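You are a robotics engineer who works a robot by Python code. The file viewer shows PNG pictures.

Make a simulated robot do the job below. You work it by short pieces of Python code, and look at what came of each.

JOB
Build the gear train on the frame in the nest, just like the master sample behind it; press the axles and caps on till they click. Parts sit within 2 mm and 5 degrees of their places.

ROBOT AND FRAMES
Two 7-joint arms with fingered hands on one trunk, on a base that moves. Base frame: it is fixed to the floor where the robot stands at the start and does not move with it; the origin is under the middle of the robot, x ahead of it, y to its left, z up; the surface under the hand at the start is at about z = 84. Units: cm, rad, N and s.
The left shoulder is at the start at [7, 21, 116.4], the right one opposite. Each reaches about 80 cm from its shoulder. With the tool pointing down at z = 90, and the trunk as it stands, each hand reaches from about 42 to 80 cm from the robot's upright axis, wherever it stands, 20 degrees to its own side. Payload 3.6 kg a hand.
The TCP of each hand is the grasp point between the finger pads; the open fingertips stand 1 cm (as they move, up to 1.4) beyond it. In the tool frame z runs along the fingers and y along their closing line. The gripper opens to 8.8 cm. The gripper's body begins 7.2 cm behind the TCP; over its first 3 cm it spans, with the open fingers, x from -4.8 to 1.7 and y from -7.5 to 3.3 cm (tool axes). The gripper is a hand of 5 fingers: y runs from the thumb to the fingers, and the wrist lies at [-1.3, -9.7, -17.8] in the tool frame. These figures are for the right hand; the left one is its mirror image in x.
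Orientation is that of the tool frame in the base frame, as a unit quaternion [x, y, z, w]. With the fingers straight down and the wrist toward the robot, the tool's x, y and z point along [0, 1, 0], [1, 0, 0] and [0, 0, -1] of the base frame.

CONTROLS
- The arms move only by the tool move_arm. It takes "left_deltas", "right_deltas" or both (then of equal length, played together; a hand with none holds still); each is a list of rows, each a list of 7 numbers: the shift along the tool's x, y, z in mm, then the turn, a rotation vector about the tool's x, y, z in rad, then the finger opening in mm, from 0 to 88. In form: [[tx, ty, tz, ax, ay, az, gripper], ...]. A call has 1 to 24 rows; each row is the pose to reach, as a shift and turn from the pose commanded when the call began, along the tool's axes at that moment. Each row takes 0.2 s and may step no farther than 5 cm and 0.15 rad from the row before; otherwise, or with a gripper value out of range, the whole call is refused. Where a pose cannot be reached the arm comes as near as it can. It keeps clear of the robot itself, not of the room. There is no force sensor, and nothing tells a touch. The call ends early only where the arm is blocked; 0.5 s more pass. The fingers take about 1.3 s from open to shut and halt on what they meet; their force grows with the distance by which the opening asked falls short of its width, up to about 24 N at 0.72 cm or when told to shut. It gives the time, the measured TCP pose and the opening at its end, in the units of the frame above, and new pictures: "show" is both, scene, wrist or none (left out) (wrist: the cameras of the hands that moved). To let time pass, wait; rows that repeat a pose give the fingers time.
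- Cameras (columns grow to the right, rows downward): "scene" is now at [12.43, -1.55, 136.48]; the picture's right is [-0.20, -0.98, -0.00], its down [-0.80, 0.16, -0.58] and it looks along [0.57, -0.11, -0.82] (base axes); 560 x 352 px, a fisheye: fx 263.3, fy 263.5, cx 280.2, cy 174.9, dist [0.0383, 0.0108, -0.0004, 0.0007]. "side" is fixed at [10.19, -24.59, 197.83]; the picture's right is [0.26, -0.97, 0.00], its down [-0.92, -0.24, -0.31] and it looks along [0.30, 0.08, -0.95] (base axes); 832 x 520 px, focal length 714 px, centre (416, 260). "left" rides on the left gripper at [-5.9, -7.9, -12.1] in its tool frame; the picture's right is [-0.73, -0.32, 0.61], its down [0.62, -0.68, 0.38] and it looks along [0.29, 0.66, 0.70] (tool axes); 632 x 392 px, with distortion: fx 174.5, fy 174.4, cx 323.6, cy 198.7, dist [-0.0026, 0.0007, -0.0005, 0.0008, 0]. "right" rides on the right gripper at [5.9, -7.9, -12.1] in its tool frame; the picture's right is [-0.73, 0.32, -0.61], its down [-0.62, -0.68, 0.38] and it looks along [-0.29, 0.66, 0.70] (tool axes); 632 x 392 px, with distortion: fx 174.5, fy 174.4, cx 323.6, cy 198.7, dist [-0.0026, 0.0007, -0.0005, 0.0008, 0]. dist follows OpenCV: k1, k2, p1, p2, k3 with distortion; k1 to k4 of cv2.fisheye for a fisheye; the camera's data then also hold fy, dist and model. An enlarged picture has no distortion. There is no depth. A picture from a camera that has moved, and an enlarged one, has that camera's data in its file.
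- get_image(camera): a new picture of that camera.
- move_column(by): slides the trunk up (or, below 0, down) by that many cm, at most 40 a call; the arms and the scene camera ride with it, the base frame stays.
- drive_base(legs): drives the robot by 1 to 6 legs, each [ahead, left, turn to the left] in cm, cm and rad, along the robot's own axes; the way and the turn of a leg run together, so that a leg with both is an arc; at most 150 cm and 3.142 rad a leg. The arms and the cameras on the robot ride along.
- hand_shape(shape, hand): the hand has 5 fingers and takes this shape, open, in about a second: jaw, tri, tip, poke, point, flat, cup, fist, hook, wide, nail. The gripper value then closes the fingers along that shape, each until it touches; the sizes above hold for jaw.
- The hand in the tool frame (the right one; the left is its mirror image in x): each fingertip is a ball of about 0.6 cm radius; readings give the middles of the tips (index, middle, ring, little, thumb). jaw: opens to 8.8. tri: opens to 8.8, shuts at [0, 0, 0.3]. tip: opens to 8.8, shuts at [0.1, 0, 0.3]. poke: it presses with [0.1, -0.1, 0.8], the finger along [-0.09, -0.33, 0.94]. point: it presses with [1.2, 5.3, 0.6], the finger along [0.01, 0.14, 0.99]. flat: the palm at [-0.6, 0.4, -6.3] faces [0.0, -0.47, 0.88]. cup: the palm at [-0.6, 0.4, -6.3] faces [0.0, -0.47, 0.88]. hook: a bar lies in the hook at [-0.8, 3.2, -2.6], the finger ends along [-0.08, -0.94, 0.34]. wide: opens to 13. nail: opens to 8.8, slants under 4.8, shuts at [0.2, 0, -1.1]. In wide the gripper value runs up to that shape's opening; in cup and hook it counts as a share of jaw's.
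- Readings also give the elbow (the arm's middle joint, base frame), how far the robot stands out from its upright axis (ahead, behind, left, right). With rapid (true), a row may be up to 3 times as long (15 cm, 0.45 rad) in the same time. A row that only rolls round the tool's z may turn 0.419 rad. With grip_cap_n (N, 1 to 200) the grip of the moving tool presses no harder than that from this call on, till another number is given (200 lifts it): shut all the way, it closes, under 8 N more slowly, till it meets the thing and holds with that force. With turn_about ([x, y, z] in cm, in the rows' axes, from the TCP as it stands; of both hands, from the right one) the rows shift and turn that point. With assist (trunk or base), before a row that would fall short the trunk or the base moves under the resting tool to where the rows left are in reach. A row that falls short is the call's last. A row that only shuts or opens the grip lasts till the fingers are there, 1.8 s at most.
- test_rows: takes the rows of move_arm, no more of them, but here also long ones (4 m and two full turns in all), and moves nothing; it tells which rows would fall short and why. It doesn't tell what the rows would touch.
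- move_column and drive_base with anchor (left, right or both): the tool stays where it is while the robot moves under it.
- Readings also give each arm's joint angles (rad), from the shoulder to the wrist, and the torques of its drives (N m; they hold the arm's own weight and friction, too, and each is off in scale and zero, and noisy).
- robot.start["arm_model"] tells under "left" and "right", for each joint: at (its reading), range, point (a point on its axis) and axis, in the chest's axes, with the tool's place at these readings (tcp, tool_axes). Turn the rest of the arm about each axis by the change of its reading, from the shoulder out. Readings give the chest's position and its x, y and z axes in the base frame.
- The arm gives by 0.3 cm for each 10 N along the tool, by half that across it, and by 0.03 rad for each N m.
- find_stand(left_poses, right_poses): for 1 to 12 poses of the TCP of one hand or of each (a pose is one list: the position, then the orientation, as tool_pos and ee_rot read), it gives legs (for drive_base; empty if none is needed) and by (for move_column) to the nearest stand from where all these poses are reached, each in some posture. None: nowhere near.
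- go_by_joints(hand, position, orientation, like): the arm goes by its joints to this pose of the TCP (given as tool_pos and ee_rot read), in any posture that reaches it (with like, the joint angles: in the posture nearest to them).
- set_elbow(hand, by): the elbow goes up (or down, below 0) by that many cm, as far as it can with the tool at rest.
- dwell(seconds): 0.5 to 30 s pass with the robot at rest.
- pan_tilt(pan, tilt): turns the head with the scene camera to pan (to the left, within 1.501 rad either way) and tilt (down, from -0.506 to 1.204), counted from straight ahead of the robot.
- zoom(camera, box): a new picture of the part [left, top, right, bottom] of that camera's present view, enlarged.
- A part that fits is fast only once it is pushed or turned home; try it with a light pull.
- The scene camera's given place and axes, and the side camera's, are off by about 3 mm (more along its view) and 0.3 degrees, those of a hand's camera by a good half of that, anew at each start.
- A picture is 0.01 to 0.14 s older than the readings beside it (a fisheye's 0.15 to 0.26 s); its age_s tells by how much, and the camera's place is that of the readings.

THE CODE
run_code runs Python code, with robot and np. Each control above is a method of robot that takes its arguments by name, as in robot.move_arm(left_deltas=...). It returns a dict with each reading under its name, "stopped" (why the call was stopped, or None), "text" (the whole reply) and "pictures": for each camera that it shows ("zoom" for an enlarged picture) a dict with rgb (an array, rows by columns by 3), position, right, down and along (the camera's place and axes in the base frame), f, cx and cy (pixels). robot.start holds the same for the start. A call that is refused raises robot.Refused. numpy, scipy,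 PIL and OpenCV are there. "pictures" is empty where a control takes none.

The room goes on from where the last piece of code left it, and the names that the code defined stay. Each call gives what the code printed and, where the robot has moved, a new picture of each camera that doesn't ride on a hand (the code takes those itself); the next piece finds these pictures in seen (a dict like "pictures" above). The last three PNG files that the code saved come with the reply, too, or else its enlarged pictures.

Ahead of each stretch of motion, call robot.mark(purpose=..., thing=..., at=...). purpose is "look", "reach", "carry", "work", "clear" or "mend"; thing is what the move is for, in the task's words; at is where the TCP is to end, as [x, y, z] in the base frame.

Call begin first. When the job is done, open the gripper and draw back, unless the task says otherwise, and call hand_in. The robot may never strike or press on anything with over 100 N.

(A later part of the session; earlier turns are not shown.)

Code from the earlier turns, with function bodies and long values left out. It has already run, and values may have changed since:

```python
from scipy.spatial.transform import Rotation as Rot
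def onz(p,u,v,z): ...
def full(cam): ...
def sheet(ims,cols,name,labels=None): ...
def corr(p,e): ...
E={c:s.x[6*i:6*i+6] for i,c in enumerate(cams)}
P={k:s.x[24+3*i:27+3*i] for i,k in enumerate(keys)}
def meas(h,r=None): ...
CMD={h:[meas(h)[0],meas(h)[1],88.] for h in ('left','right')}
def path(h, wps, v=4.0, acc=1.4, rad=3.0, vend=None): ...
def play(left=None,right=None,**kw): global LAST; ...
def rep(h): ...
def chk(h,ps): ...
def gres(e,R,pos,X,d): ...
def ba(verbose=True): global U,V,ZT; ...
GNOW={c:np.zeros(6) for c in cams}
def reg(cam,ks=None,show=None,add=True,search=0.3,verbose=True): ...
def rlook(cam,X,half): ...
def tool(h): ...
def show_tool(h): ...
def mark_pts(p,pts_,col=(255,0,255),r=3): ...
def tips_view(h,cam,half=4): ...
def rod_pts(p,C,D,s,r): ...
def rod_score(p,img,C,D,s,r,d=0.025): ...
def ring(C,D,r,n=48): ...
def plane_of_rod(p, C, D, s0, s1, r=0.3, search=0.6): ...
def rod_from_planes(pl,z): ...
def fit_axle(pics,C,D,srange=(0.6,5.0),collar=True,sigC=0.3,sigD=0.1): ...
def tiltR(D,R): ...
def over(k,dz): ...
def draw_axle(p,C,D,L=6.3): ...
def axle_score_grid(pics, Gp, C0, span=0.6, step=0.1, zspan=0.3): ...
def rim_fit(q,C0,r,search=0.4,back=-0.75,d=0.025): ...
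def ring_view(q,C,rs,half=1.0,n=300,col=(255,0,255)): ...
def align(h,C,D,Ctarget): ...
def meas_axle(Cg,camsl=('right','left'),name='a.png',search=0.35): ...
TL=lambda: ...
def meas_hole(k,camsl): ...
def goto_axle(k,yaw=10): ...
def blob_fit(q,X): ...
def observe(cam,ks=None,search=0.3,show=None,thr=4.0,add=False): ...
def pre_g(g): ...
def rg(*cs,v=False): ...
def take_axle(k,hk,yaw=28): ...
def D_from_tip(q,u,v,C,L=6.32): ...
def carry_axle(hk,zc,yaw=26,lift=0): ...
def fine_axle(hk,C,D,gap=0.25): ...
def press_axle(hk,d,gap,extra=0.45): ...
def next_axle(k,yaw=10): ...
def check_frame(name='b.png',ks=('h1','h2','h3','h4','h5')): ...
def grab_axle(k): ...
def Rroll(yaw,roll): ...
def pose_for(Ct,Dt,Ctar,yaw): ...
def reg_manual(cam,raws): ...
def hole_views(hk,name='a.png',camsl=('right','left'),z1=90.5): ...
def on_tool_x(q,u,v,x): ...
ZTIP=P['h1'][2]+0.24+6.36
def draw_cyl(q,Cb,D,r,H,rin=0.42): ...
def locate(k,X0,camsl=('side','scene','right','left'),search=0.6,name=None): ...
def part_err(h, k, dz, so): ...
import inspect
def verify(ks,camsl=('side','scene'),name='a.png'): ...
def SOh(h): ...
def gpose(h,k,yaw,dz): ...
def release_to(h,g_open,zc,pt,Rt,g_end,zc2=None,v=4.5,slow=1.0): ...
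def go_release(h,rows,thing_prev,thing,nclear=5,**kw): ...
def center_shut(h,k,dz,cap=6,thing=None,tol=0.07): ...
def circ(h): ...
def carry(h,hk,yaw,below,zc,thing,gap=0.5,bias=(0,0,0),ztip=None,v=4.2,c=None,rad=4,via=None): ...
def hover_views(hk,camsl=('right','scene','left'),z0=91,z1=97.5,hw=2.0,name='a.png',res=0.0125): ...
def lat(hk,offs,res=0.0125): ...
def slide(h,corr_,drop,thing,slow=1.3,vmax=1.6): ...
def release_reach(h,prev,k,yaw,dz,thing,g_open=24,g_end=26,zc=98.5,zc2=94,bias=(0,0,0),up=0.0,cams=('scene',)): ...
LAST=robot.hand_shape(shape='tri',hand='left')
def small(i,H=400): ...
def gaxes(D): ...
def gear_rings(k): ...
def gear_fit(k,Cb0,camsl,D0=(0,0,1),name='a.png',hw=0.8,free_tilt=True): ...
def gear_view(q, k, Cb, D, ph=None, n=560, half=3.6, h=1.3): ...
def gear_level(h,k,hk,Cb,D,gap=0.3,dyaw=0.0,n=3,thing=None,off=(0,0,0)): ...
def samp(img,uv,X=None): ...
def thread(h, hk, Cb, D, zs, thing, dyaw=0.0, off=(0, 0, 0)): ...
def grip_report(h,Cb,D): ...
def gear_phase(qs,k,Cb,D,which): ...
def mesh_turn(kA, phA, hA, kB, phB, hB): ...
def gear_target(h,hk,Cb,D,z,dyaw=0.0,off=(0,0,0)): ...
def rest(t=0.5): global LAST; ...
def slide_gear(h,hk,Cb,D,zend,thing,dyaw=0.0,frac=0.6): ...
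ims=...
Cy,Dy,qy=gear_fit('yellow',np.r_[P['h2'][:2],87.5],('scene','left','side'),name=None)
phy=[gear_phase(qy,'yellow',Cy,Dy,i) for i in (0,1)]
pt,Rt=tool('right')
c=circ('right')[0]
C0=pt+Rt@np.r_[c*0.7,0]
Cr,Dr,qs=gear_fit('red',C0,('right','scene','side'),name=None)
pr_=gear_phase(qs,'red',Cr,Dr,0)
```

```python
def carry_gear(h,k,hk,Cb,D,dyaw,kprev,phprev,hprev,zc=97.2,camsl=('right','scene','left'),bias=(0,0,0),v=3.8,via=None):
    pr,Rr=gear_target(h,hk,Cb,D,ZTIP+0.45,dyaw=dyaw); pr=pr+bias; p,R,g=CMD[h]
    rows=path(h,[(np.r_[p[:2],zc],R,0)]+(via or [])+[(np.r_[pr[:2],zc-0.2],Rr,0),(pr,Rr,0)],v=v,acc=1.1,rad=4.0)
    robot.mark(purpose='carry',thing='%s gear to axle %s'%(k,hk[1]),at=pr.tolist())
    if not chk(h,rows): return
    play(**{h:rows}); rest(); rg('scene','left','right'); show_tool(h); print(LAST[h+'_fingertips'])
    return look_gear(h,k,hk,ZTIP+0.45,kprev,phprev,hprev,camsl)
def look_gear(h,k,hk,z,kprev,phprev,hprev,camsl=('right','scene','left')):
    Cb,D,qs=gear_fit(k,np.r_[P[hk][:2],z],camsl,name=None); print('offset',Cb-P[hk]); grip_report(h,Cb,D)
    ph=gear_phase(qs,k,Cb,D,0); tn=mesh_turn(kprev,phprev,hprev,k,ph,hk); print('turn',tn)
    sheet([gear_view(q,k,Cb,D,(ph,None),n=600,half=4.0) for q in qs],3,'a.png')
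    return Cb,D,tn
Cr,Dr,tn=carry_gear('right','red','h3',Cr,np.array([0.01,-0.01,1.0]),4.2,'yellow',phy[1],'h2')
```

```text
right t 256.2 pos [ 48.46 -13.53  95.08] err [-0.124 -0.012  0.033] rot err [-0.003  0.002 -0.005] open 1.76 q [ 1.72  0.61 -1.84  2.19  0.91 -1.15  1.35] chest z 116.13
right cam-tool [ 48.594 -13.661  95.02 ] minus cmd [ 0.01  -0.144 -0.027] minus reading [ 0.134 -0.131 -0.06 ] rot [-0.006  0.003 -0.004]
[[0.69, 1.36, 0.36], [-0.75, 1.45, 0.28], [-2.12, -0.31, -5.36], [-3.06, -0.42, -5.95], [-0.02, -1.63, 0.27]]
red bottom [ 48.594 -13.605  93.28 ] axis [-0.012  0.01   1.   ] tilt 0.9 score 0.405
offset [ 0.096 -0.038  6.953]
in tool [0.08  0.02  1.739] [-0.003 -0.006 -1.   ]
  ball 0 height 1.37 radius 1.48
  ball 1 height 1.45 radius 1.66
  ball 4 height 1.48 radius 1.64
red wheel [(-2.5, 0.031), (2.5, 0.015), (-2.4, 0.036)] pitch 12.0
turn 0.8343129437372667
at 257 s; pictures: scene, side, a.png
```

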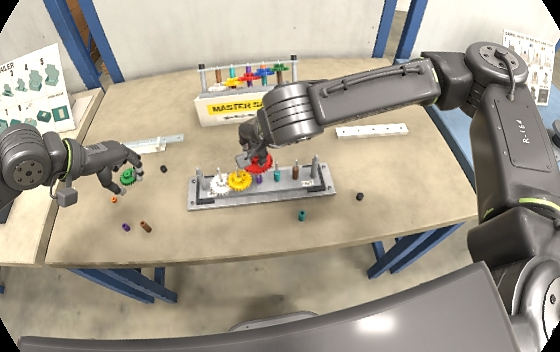

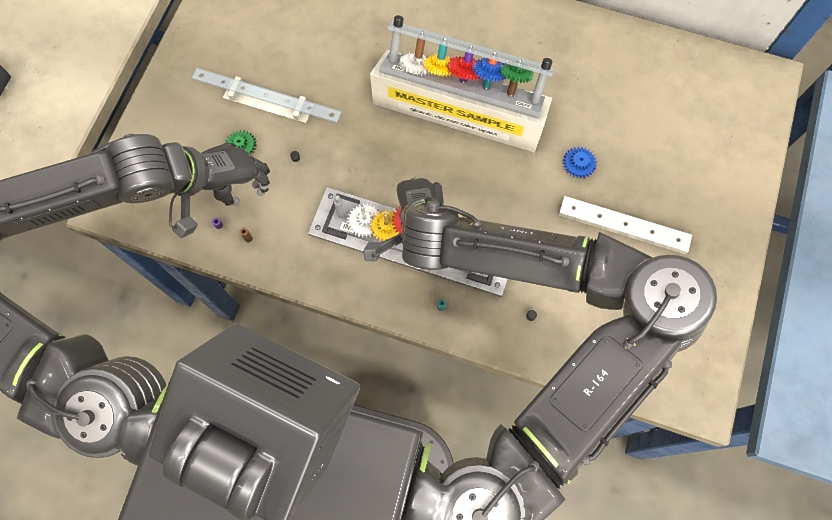

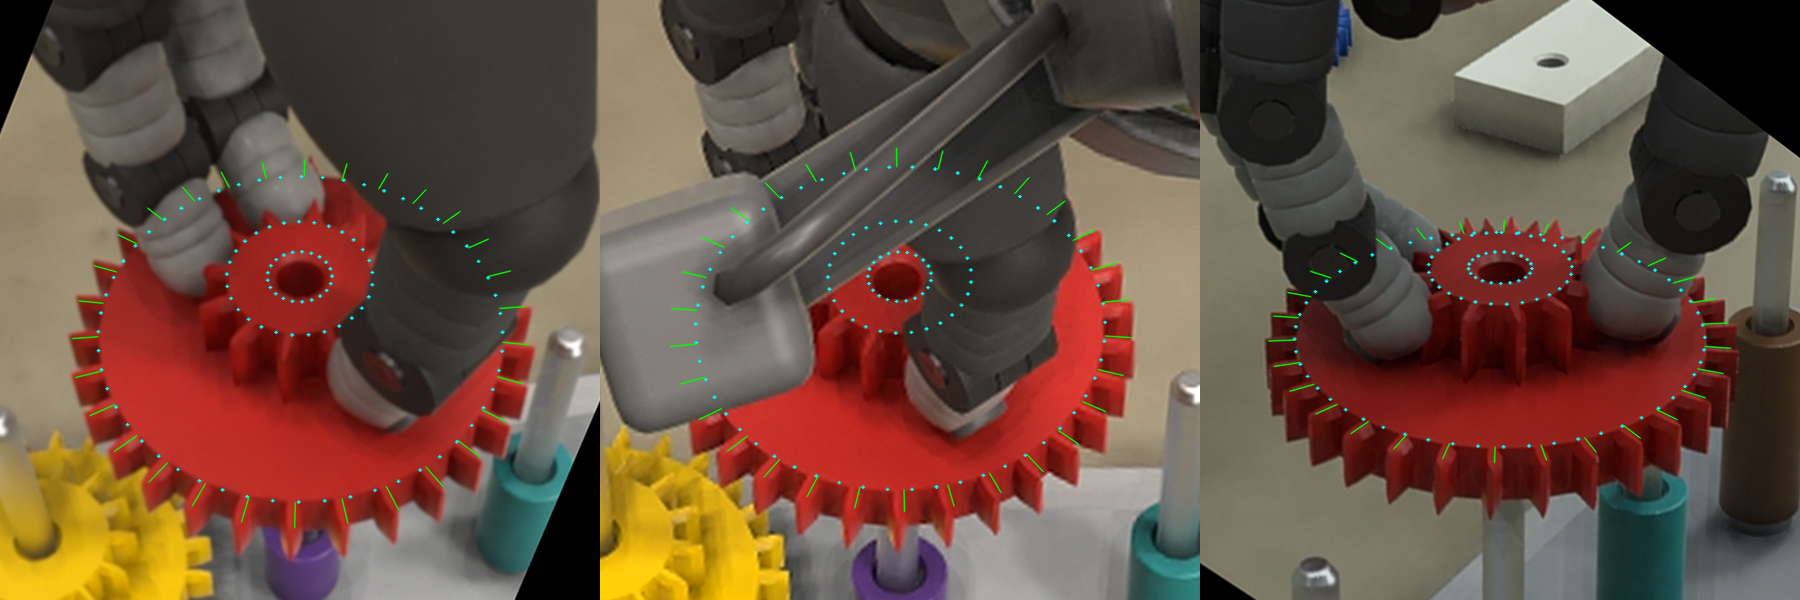

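```python
thread('right','h3',Cr,Dr,[93.1,92.8,92.5,92.15],'red gear onto axle 3',dyaw=tn)
rest(); rg('scene','left','right')
Cr,Dr,tn=look_gear('right','red','h3',92.2,'yellow',phy[1],'h2')
```

```text
right t 257.9 pos [ 48.44 -13.51  93.95] err [-0.069 -0.014  0.034] rot err [-0.001 -0.001  0.001] open 1.76 q [ 1.69  0.62 -1.85  2.18  0.88 -1.12  1.34] chest z 116.13
right cam-tool [ 48.513 -13.608  93.89 ] minus cmd [ 0.004 -0.111 -0.026] minus reading [ 0.073 -0.098 -0.06 ] rot [-0.004 -0.001  0.002]
[[0.69, 1.36, 0.36], [-0.75, 1.45, 0.28], [-2.12, -0.31, -5.36], [-3.06, -0.42, -5.95], [-0.14, -1.77, 0.32]]
red bottom [ 48.521 -13.533  92.184] axis [-0.019  0.009  1.   ] tilt 1.2 score 0.415
offset [0.023 0.034 5.857]
in tool [0.069 0.038 1.697] [ 0.013 -0.015 -1.   ]
  ball 0 height 1.32 radius 1.47
  ball 1 height 1.38 radius 1.66
  ball 4 height 1.37 radius 1.74
red wheel [(-0.3, 0.022), (-1.9, 0.012), (-0.2, 0.029)] pitch 12.0
turn -0.8248608937315609
at 258 s; pictures: scene, side, a.png
```

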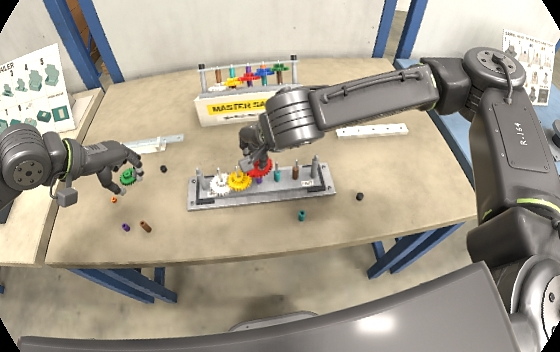

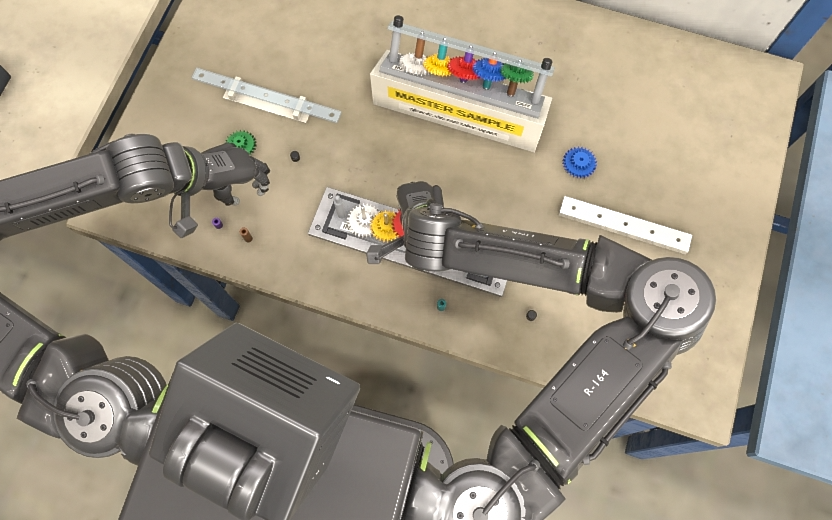

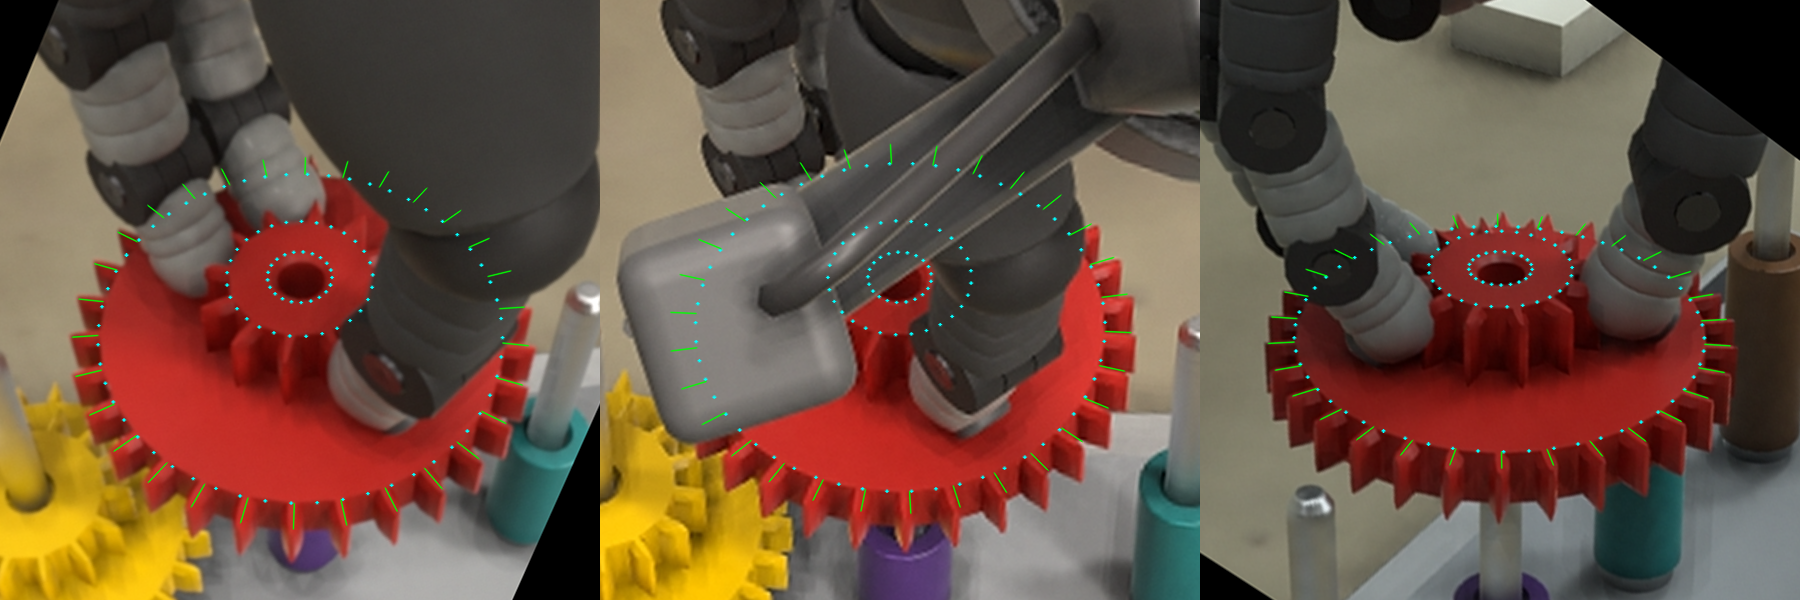

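```python
slide_gear('right','h3',Cr,Dr,88.55,'red gear down axle 3 into mesh',dyaw=-0.6)
Cr,Dr,tn=look_gear('right','red','h3',88.55,'yellow',phy[1],'h2')
```

```text
right t 259.6 pos [ 48.41 -13.49  92.06] err [-0.104  0.035 -0.038] rot err [ 0.002 -0.004 -0.002] open 1.79 q [ 1.65  0.62 -1.87  2.17  0.83 -1.1   1.36] chest z 116.13
right t 261.2 pos [ 48.55 -13.63  90.18] err [ 0.036 -0.105 -0.101] rot err [ 0.003 -0.002  0.001] open 1.79 q [ 1.64  0.61 -1.92  2.15  0.79 -1.07  1.39] chest z 115.81
right t 261.7 pos [ 48.55 -13.64  90.17] err [ 0.036 -0.115 -0.111] rot err [ 0.003 -0.002  0.001] open 1.79 q [ 1.64  0.61 -1.92  2.15  0.79 -1.07  1.4 ] chest z 115.81
right cam-tool [ 48.508 -13.676  90.28 ] minus cmd [-0.006 -0.151 -0.001] minus reading [-0.042 -0.036  0.11 ] rot [-0.    -0.003  0.002]
[[0.69, 1.36, 0.36], [-0.75, 1.45, 0.28], [-2.11, -0.38, -5.56], [-3.06, -0.42, -5.95], [-0.01, -1.76, 0.27]]
red bottom [ 48.512 -13.597  88.578] axis [-0.021  0.012  1.   ] tilt 1.4 score 0.399
offset [ 0.015 -0.03   2.252]
in tool [0.054 0.048 1.702] [ 0.029 -0.021 -0.999]
  ball 0 height 1.33 radius 1.47
  ball 1 height 1.37 radius 1.66
  ball 4 height 1.47 radius 1.78
red wheel [(-1.7, 0.012), (4.8, 0.011), (-2.6, 0.012)] pitch 12.0
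turn 1.4306998847054544
at 262 s; pictures: scene, side, a.png
```

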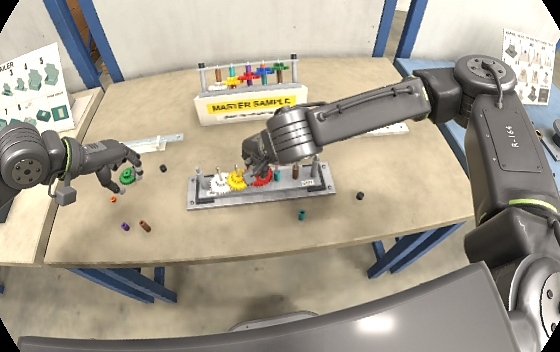

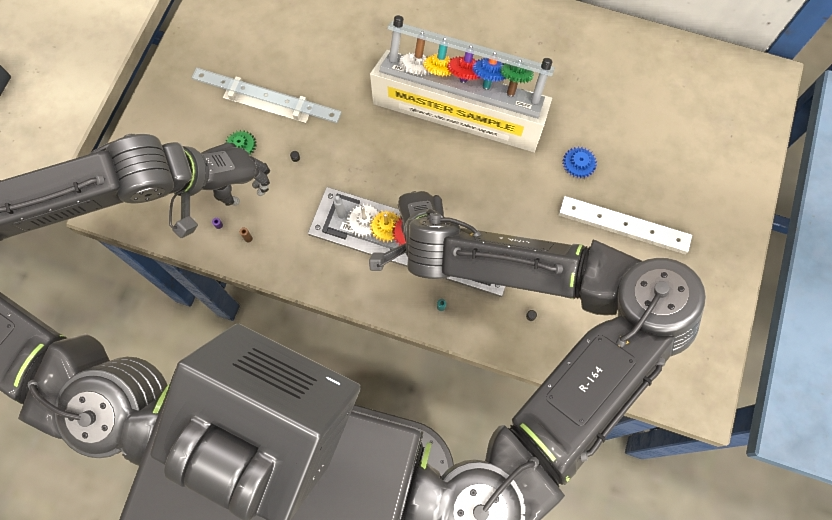

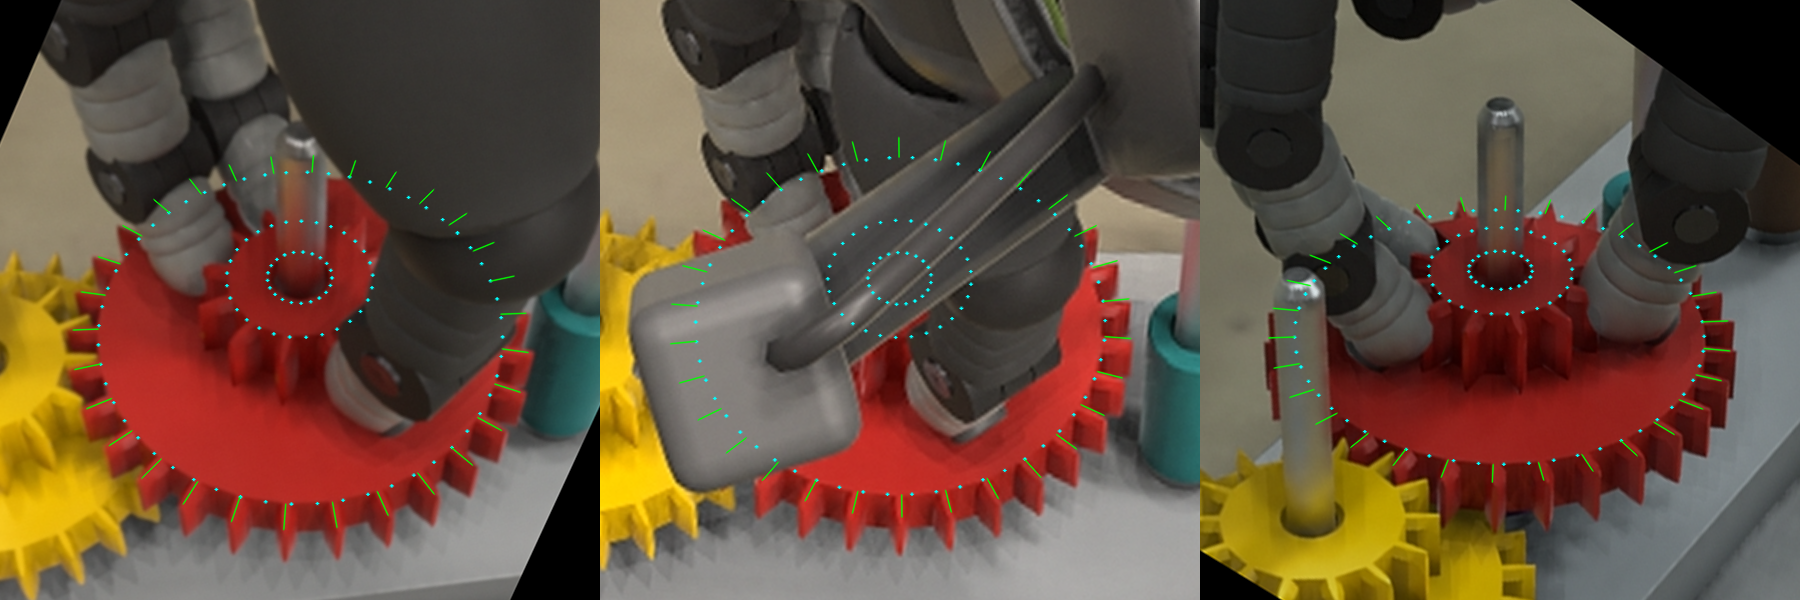

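```python
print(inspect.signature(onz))
b=corr(full('side'),E['side']+GNOW['side'])
for uv,z in (((535,149),ZT),((373,105),ZT),((546,122),89.5),((551,98),89.5),((547,62),100.5)): print(uv,onz(b,*uv,z))
for yaw in (20,10,0):
    pt_,Rt_=gpose('right','blue',yaw,0.42)
    print(yaw,chk('right',release_to('right',44,98,pt_,Rt_,50,zc2=95)))
```

```text
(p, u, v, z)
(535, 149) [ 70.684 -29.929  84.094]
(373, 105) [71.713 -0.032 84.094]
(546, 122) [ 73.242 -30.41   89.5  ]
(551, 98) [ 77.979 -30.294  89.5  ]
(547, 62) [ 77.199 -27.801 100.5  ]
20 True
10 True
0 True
at 262 s; pictures: scene, side
```

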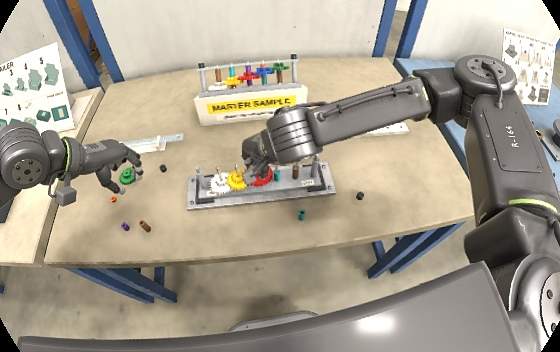

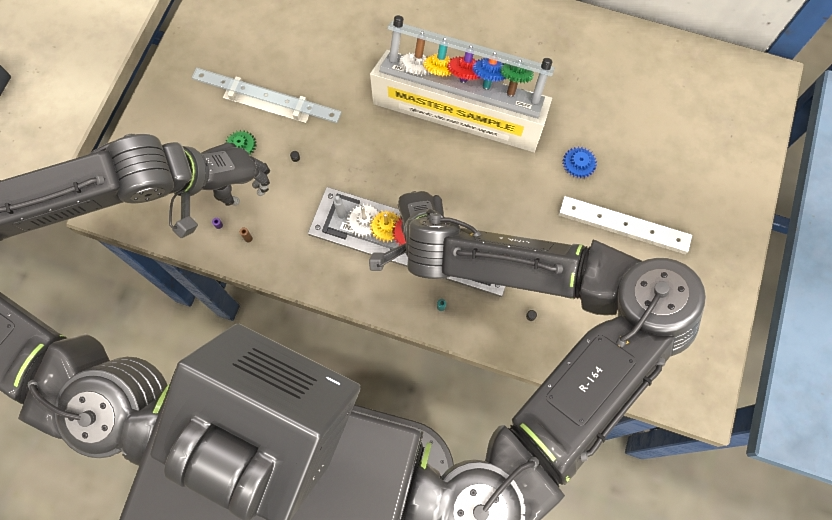

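```python
ims=release_reach('right','red gear on axle 3','blue',12,0.42,'blue gear',g_open=42,g_end=48,zc=98.0,zc2=95.5,bias=np.array([0.05,0.08,0]))
print(LAST['right_fingertips'])
sheet(ims,2,'a.png')
rg('side')
Cr,Dr,qr=gear_fit('red',np.r_[P['h3'][:2],88.4],('scene','left','side'),name=None); print(Cr-P['h3'])
phr=[gear_phase(qr,'red',Cr,Dr,i) for i in (0,1)]
sheet([gear_view(q,'red',Cr,Dr,phr,n=600,half=4.6) for q in qr],3,'b.png')
```

```text
right t 263.1 pos [ 48.53 -13.62  90.18] err [ 0.016 -0.095 -0.101] rot err [ 0.003 -0.002  0.001] open 4.14 q [ 1.64  0.61 -1.92  2.15  0.79 -1.07  1.4 ] chest z 115.81
right t 267.2 pos [ 69.9  -37.98  85.69] err [-0.097 -0.099 -0.06 ] rot err [-0.003  0.005  0.003] open 4.84 q [ 1.5   0.74 -1.86  1.19  1.42 -0.62  0.37] chest z 115.62
right cam-tool [ 69.876 -38.035  85.721] minus cmd [-0.121 -0.154 -0.029] minus reading [-0.024 -0.055  0.031] rot [-0.004  0.005  0.002]
right blue own-camera fit [ 0. -0.  0.] 5.0 part in tool [0.058 0.086 0.241]
[ 0.058  0.086 -0.029]
[[0.68, 3.02, 0.29], [-0.71, 3.02, 0.32], [-2.13, -0.48, -4.72], [-3.05, -0.68, -5.28], [0.04, -2.97, 0.31]]
red bottom [ 48.455 -13.546  88.406] axis [ 0.004 -0.004  1.   ] tilt 0.3 score 0.663
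[-0.042  0.021  2.079]
red wheel [(-1.9, 0.117), (-1.9, 0.073), (-1.9, 0.133)] pitch 12.0
red pinion [(9.8, 0.119), (9.7, 0.062), (9.9, 0.138)] pitch 30.0
at 267 s; pictures: scene, side, a.png, b.png
```

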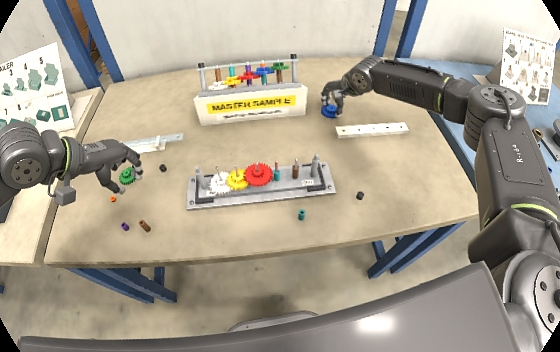

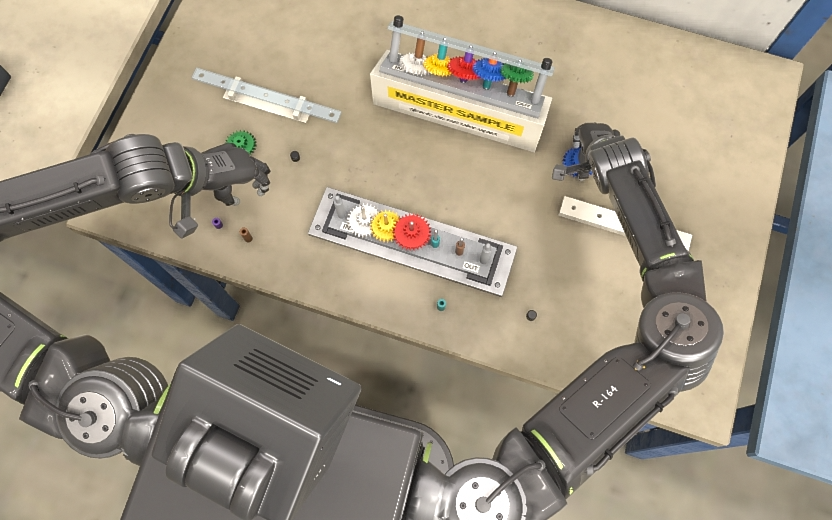

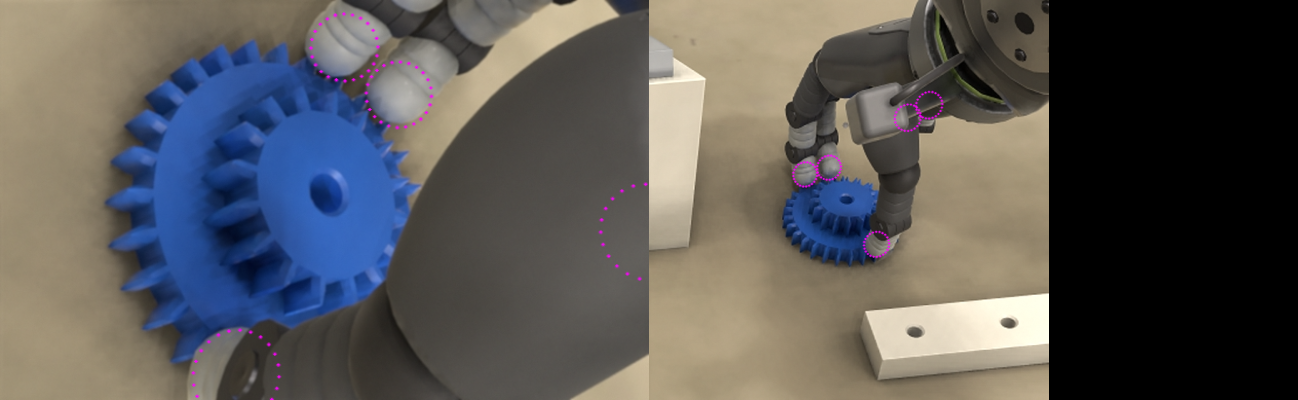

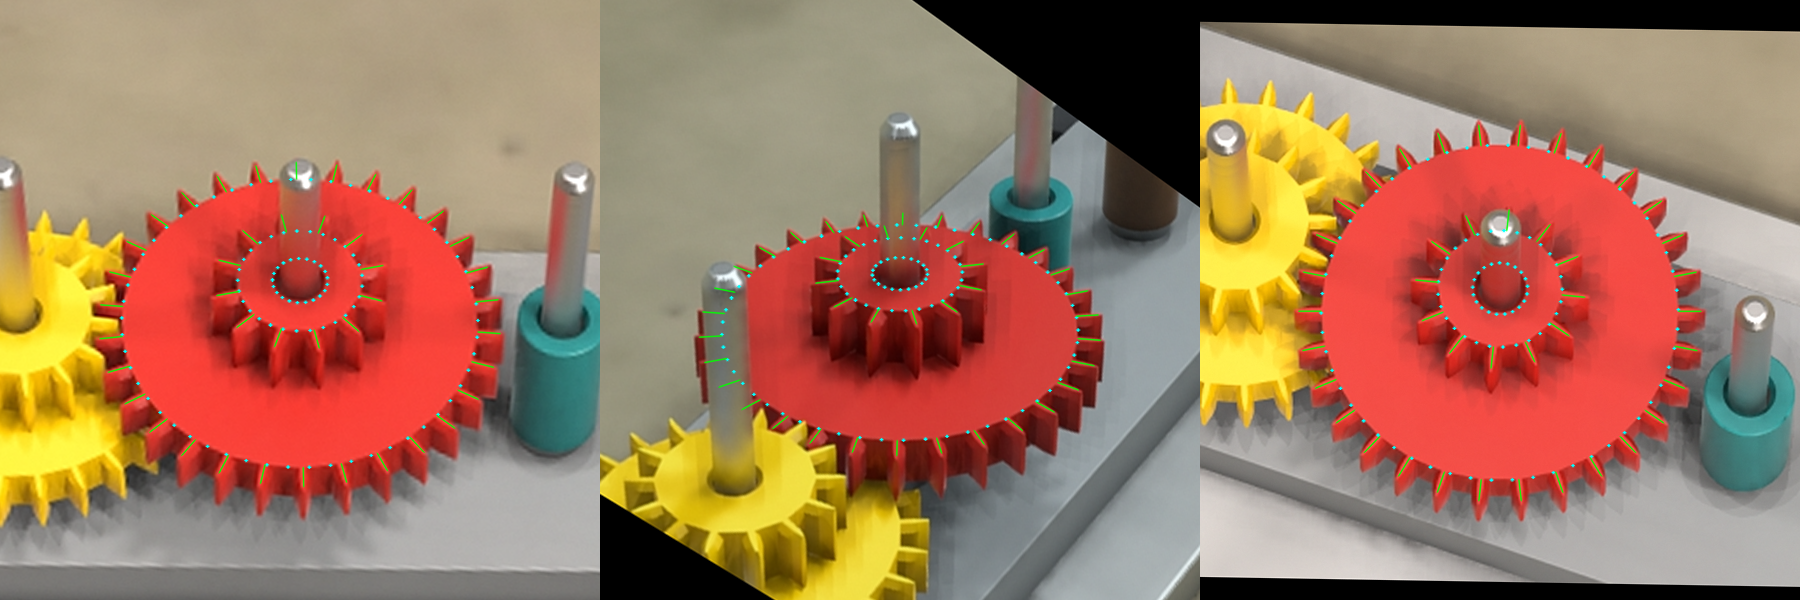

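```python
pt,Rt=center_shut('right','blue',0.42,cap=6,thing='blue gear',tol=0.15)
rest(); rg('scene','right','side'); print(LAST['right_fingertips'],circ('right'))
pt,Rt=tool('right'); c=circ('right')[0]
C0=pt+Rt@np.r_[c*0.7,0]; C0[2]=ZT
Cu,Du,qs=gear_fit('blue',C0,('right','scene','side'),name=None); grip_report('right',Cu,Du)
pu=gear_phase(qs,'blue',Cu,Du,0); tn=mesh_turn('red',phr[1],'h3','blue',pu,'h4'); print('turn',tn)
sheet([gear_view(q,'blue',Cu,Du,(pu,None),n=600,half=3.8) for q in qs],3,'a.png')
```

```text
right blue own-camera fit [ 0. -0.  0.] 5.0 part in tool [0.058 0.086 0.241]
right t 268.5 pos [ 69.98 -37.9   85.77] err [-0.017 -0.019  0.02 ] rot err [-0.003  0.005  0.003] open 3.13 q [ 1.5   0.74 -1.86  1.19  1.42 -0.62  0.37] chest z 115.62
[[0.76, 1.82, 0.35], [-0.68, 1.79, 0.32], [-2.13, -0.48, -4.72], [-3.05, -0.68, -5.28], [-0.02, -2.58, 0.33]]
right no landmarks
right cam-tool [ 70.003 -38.037  85.811] minus cmd [ 0.006 -0.156  0.061] minus reading [ 0.023 -0.137  0.041] rot [-0.003  0.004  0.005]
right no landmarks
[[0.74, 1.64, 0.37], [-0.68, 1.79, 0.32], [-2.14, -0.54, -4.94], [-3.0, -0.73, -5.49], [-0.02, -2.39, 0.34]] (array([-0.18 , -0.273]), np.float64(2.1228788444177997), np.float64(0.3433333333333333))
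blue bottom [ 69.582 -38.2    84.082] axis [ 0.015 -0.018  1.   ] tilt 1.3 score 0.25
in tool [-0.047 -0.414  1.729] [-0.023  0.005 -1.   ]
  ball 0 height 1.35 radius 2.2
  ball 1 height 1.43 radius 2.28
  ball 4 height 1.38 radius 1.98
blue wheel [(6.1, 0.035), (-5.0, 0.061), (-0.9, 0.01)] pitch 12.9
turn 2.435242218730352
at 269 s; pictures: scene, side, a.png
```

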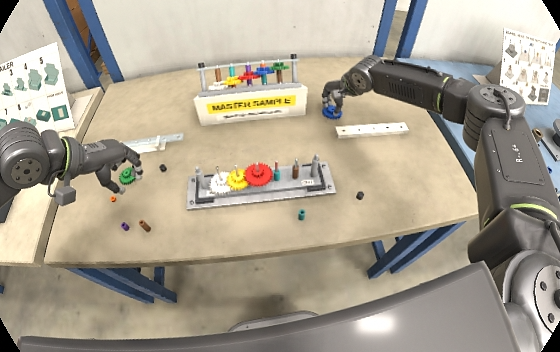

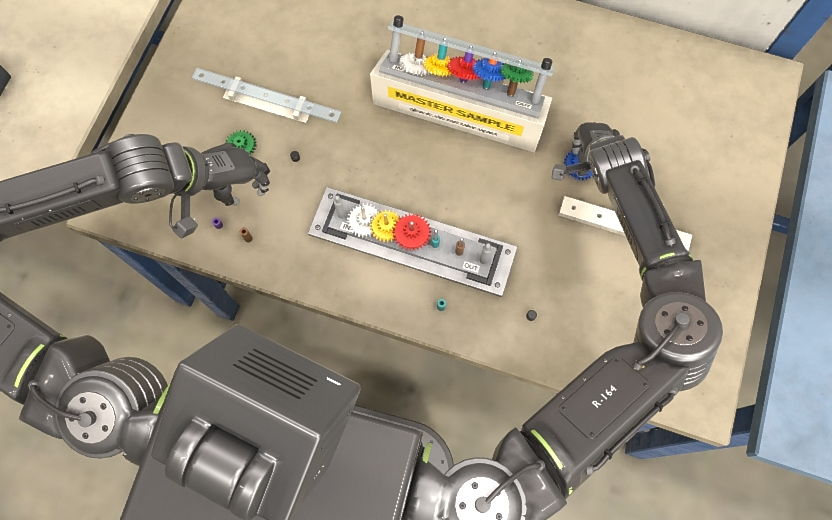

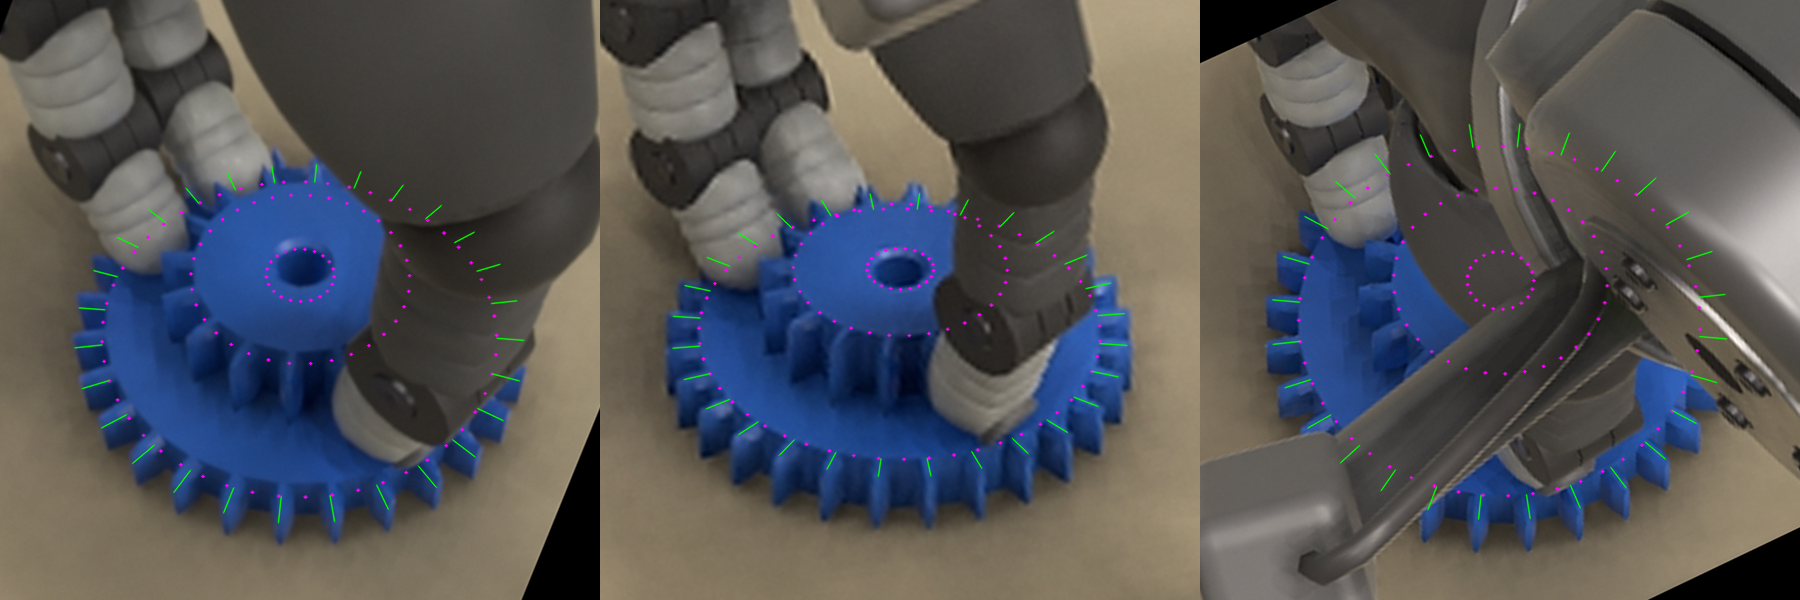

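```python
p,R=tool('right')
Cu2=p+R@np.array([-0.08,-0.3,1.72])
Cu,Du,tn=carry_gear('right','blue','h4',Cu2,np.array([0.005,-0.005,1.0]),14.9,'red',phr[1],'h3',zc=97.0)
```

```text
right t 272.5 pos [ 48.37 -17.17  95.03] err [-0.113 -0.009 -0.006] rot err [ 0.004  0.003 -0.004] open 2.57 q [ 1.74  0.76 -1.86  2.24  0.94 -1.06  1.22] chest z 115.64
right cam-tool [ 48.402 -17.217  94.921] minus cmd [-0.081 -0.056 -0.116] minus reading [ 0.012 -0.037 -0.099] rot [ 0.003  0.002 -0.003]
[[0.74, 1.54, 0.28], [-0.77, 1.82, 0.37], [-2.05, -0.47, -5.28], [-3.13, -0.47, -5.79], [-0.05, -2.39, 0.22]]
blue bottom [ 48.265 -17.622  93.261] axis [0.012 0.014 1.   ] tilt 1.1 score 0.385
offset [ 0.021 -0.061  6.935]
in tool [-0.297 -0.309  1.659] [ 0.005  0.02  -1.   ]
  ball 0 height 1.42 radius 2.09
  ball 1 height 1.33 radius 2.16
  ball 4 height 1.4 radius 2.12
blue wheel [(-3.8, 0.011), (4.4, 0.005), (-3.7, 0.025)] pitch 12.9
turn 0.9387339934542004
at 273 s; pictures: scene, side, a.png
```

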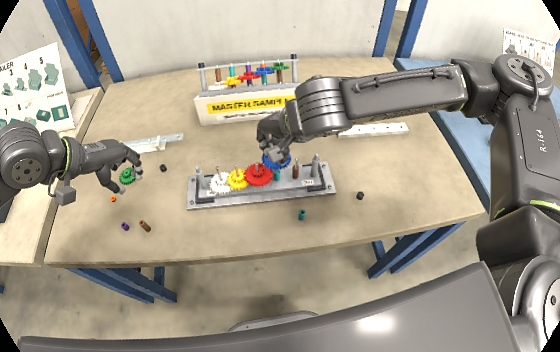

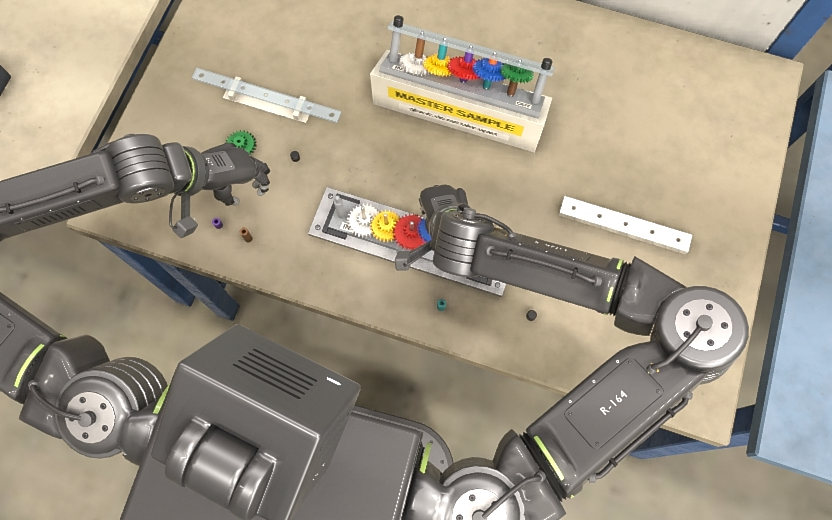

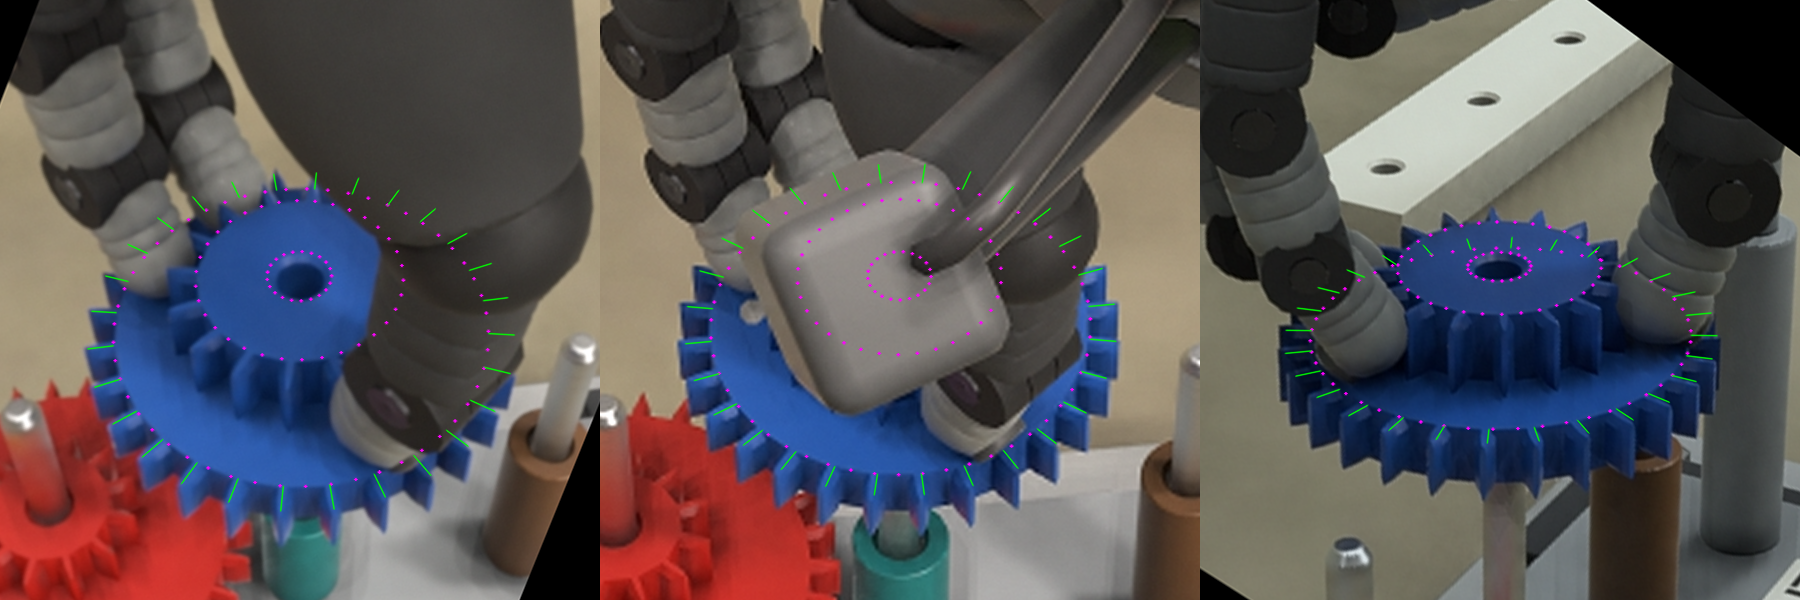

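```python
thread('right','h4',Cu,Du,[93.1,92.8,92.4,91.8],'blue gear onto axle 4',dyaw=tn*0.7)
rest(); rg('scene','left','right')
Cu,Du,tn=look_gear('right','blue','h4',91.85,'red',phr[1],'h3')
if abs(Cu[2]-91.8)<0.2 and Du[2]>0.999 and abs(tn)<2.5:
    slide_gear('right','h4',Cu,Du,89.46,'blue gear down axle 4 into mesh',dyaw=tn*0.7)
    Cu,Du,tn=look_gear('right','blue','h4',89.46,'red',phr[1],'h3')
```

```text
right t 274.1 pos [ 48.34 -17.15  93.56] err [-0.097 -0.028 -0.022] rot err [-0.001  0.003 -0.004] open 2.58 q [ 1.7   0.77 -1.87  2.24  0.87 -1.04  1.24] chest z 115.64
right cam-tool [ 48.322 -17.161  93.514] minus cmd [-0.116 -0.039 -0.068] minus reading [-0.018 -0.011 -0.046] rot [-0.004  0.003 -0.004]
[[0.74, 1.54, 0.28], [-0.77, 1.82, 0.37], [-2.05, -0.47, -5.28], [-3.13, -0.47, -5.79], [-0.05, -2.39, 0.22]]
blue bottom [ 48.205 -17.54   91.816] axis [-0.005 -0.002  1.   ] tilt 0.3 score 0.349
offset [-0.039  0.022  5.49 ]
in tool [-0.303 -0.307  1.688] [-0.001  0.011 -1.   ]
  ball 0 height 1.43 radius 2.11
  ball 1 height 1.34 radius 2.16
  ball 4 height 1.44 radius 2.11
blue wheel [(-3.7, 0.01), (-5.5, 0.012), (-2.7, 0.027)] pitch 12.9
turn 0.5573827570264684
right t 276.0 pos [ 48.46 -17.03  91.22] err [-0.003  0.102 -0.005] rot err [-0.004  0.002 -0.002] open 2.57 q [ 1.66  0.76 -1.91  2.22  0.8  -1.01  1.25] chest z 115.22
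right t 276.5 pos [ 48.46 -17.02  91.21] err [-0.003  0.112 -0.015] rot err [-0.004  0.002 -0.002] open 2.57 q [ 1.66  0.76 -1.91  2.22  0.8  -1.01  1.25] chest z 115.22
right cam-tool [ 48.366 -17.131  91.156] minus cmd [-0.097  0.002 -0.068] minus reading [-0.094 -0.111 -0.054] rot [-0.005  0.001 -0.002]
[[0.74, 1.54, 0.28], [-0.77, 1.82, 0.37], [-2.05, -0.47, -5.28], [-3.13, -0.47, -5.79], [-0.22, -2.45, 0.21]]
blue bottom [ 48.321 -17.572  89.417] axis [-0.005 -0.005  1.   ] tilt 0.4 score 0.392
offset [ 0.076 -0.01   3.09 ]
in tool [-0.365 -0.272  1.736] [-0.004  0.008 -1.   ]
  ball 0 height 1.47 radius 2.12
  ball 1 height 1.38 radius 2.12
  ball 4 height 1.51 radius 2.2
blue wheel [(0.0, 0.0), (-5.1, 0.019), (-1.9, 0.021)] pitch 12.9
turn 0.43867062092146064
at 277 s; pictures: scene, side, a.png
```

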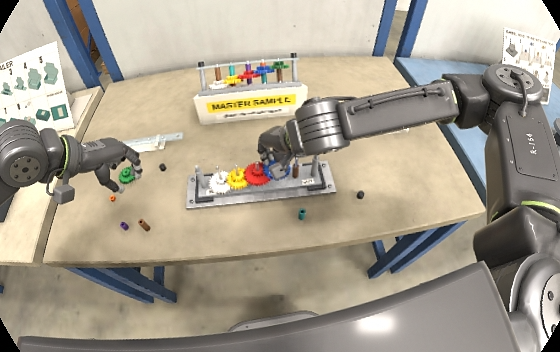

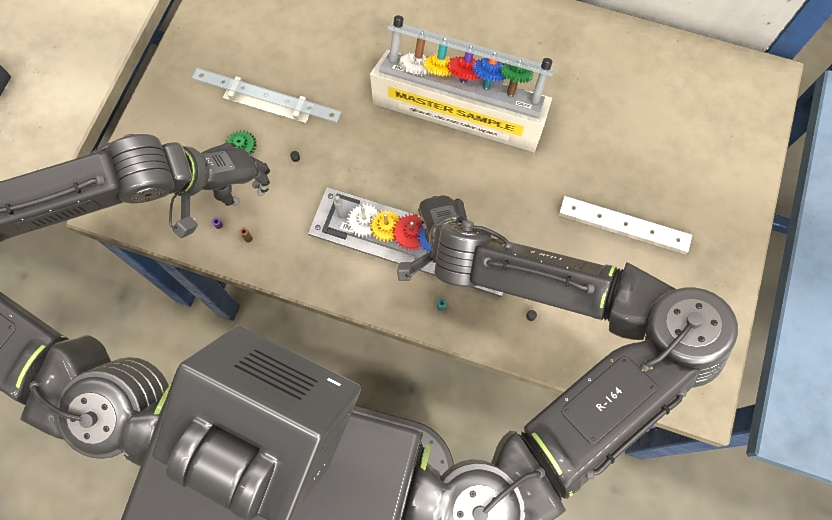

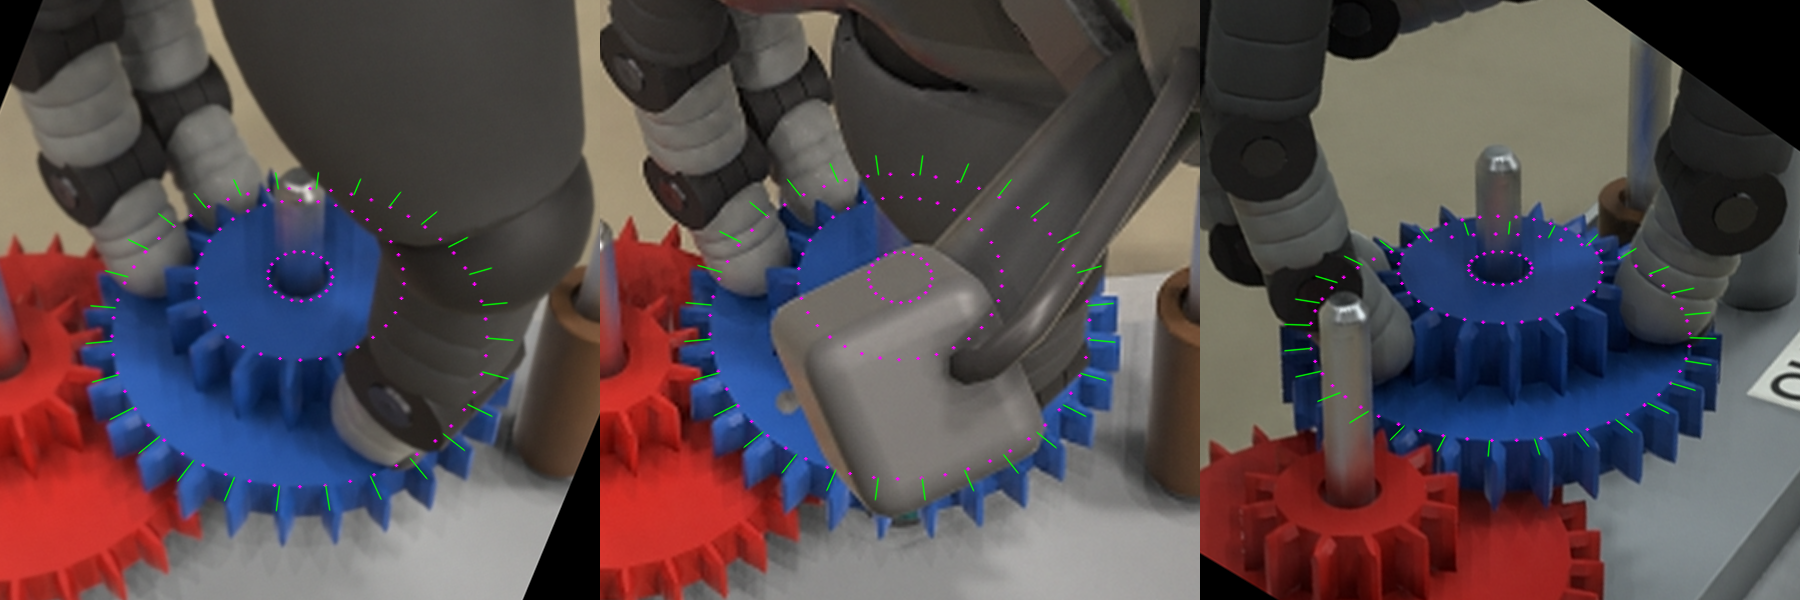

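```python
rg('side'); verify(['teA','brA','green','puA','orA','capA','capB'],('side','scene'),'c.png')
for yaw in (35,42,50,58):
    pt_,Rt_=gpose('right','teA',yaw,0.55)
    print(yaw,chk('right',release_to('right',48,96.5,pt_,Rt_,26,zc2=96)))
for yaw in (-30,-42):
    pb,Rb=gpose('left','brA',yaw,0.55)
    print(yaw,chk('left',path('left',[(pb+[0,0,5],Rb,26),(pb,Rb,26)])))
```

```text
teA side [-0.  0.  0.] 6.1
teA scene [0.02 0.   0.  ] 5.6
brA side [0.01 0.01 0.  ] 6.9
brA scene [-0.  0.  0.] 6.2
green side [0.   0.01 0.  ] 6.3
green scene [ 0. -0.  0.] 5.3
puA side [0. 0. 0.] 7.1
puA scene [-0.  0.  0.] 6.1
orA side [-0.02 -0.32  0.  ] 3.4
orA scene [-0.   -0.01  0.  ] 7.1
capA side [0. 0. 0.] 5.9
capA scene [-0.   -0.01  0.  ] 5.5
capB side [-0.02  0.02  0.  ] 6.5
capB scene [ 0.02 -0.01  0.  ] 6.1
TEST right hand would fall short: row 6, 7, 8, 9 (row 6: joint 4 at its end (1 is at the shoulder); short by 1.2 cm and 0.017 rad; another posture of the arm reaches the last pose; with assist the robot looks for a place from which the rows are in reach)
35 False
TEST right hand would fall short: row 6, 7 (row 6: joint 4 at its end (1 is at the shoulder); short by 0.5 cm and 0.017 rad; another posture of the arm reaches the last pose; with assist the robot looks for a place from which the rows are in reach)
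42 False
50 True
58 True
-30 True
-42 True
at 277 s; pictures: scene, side, c.png
```

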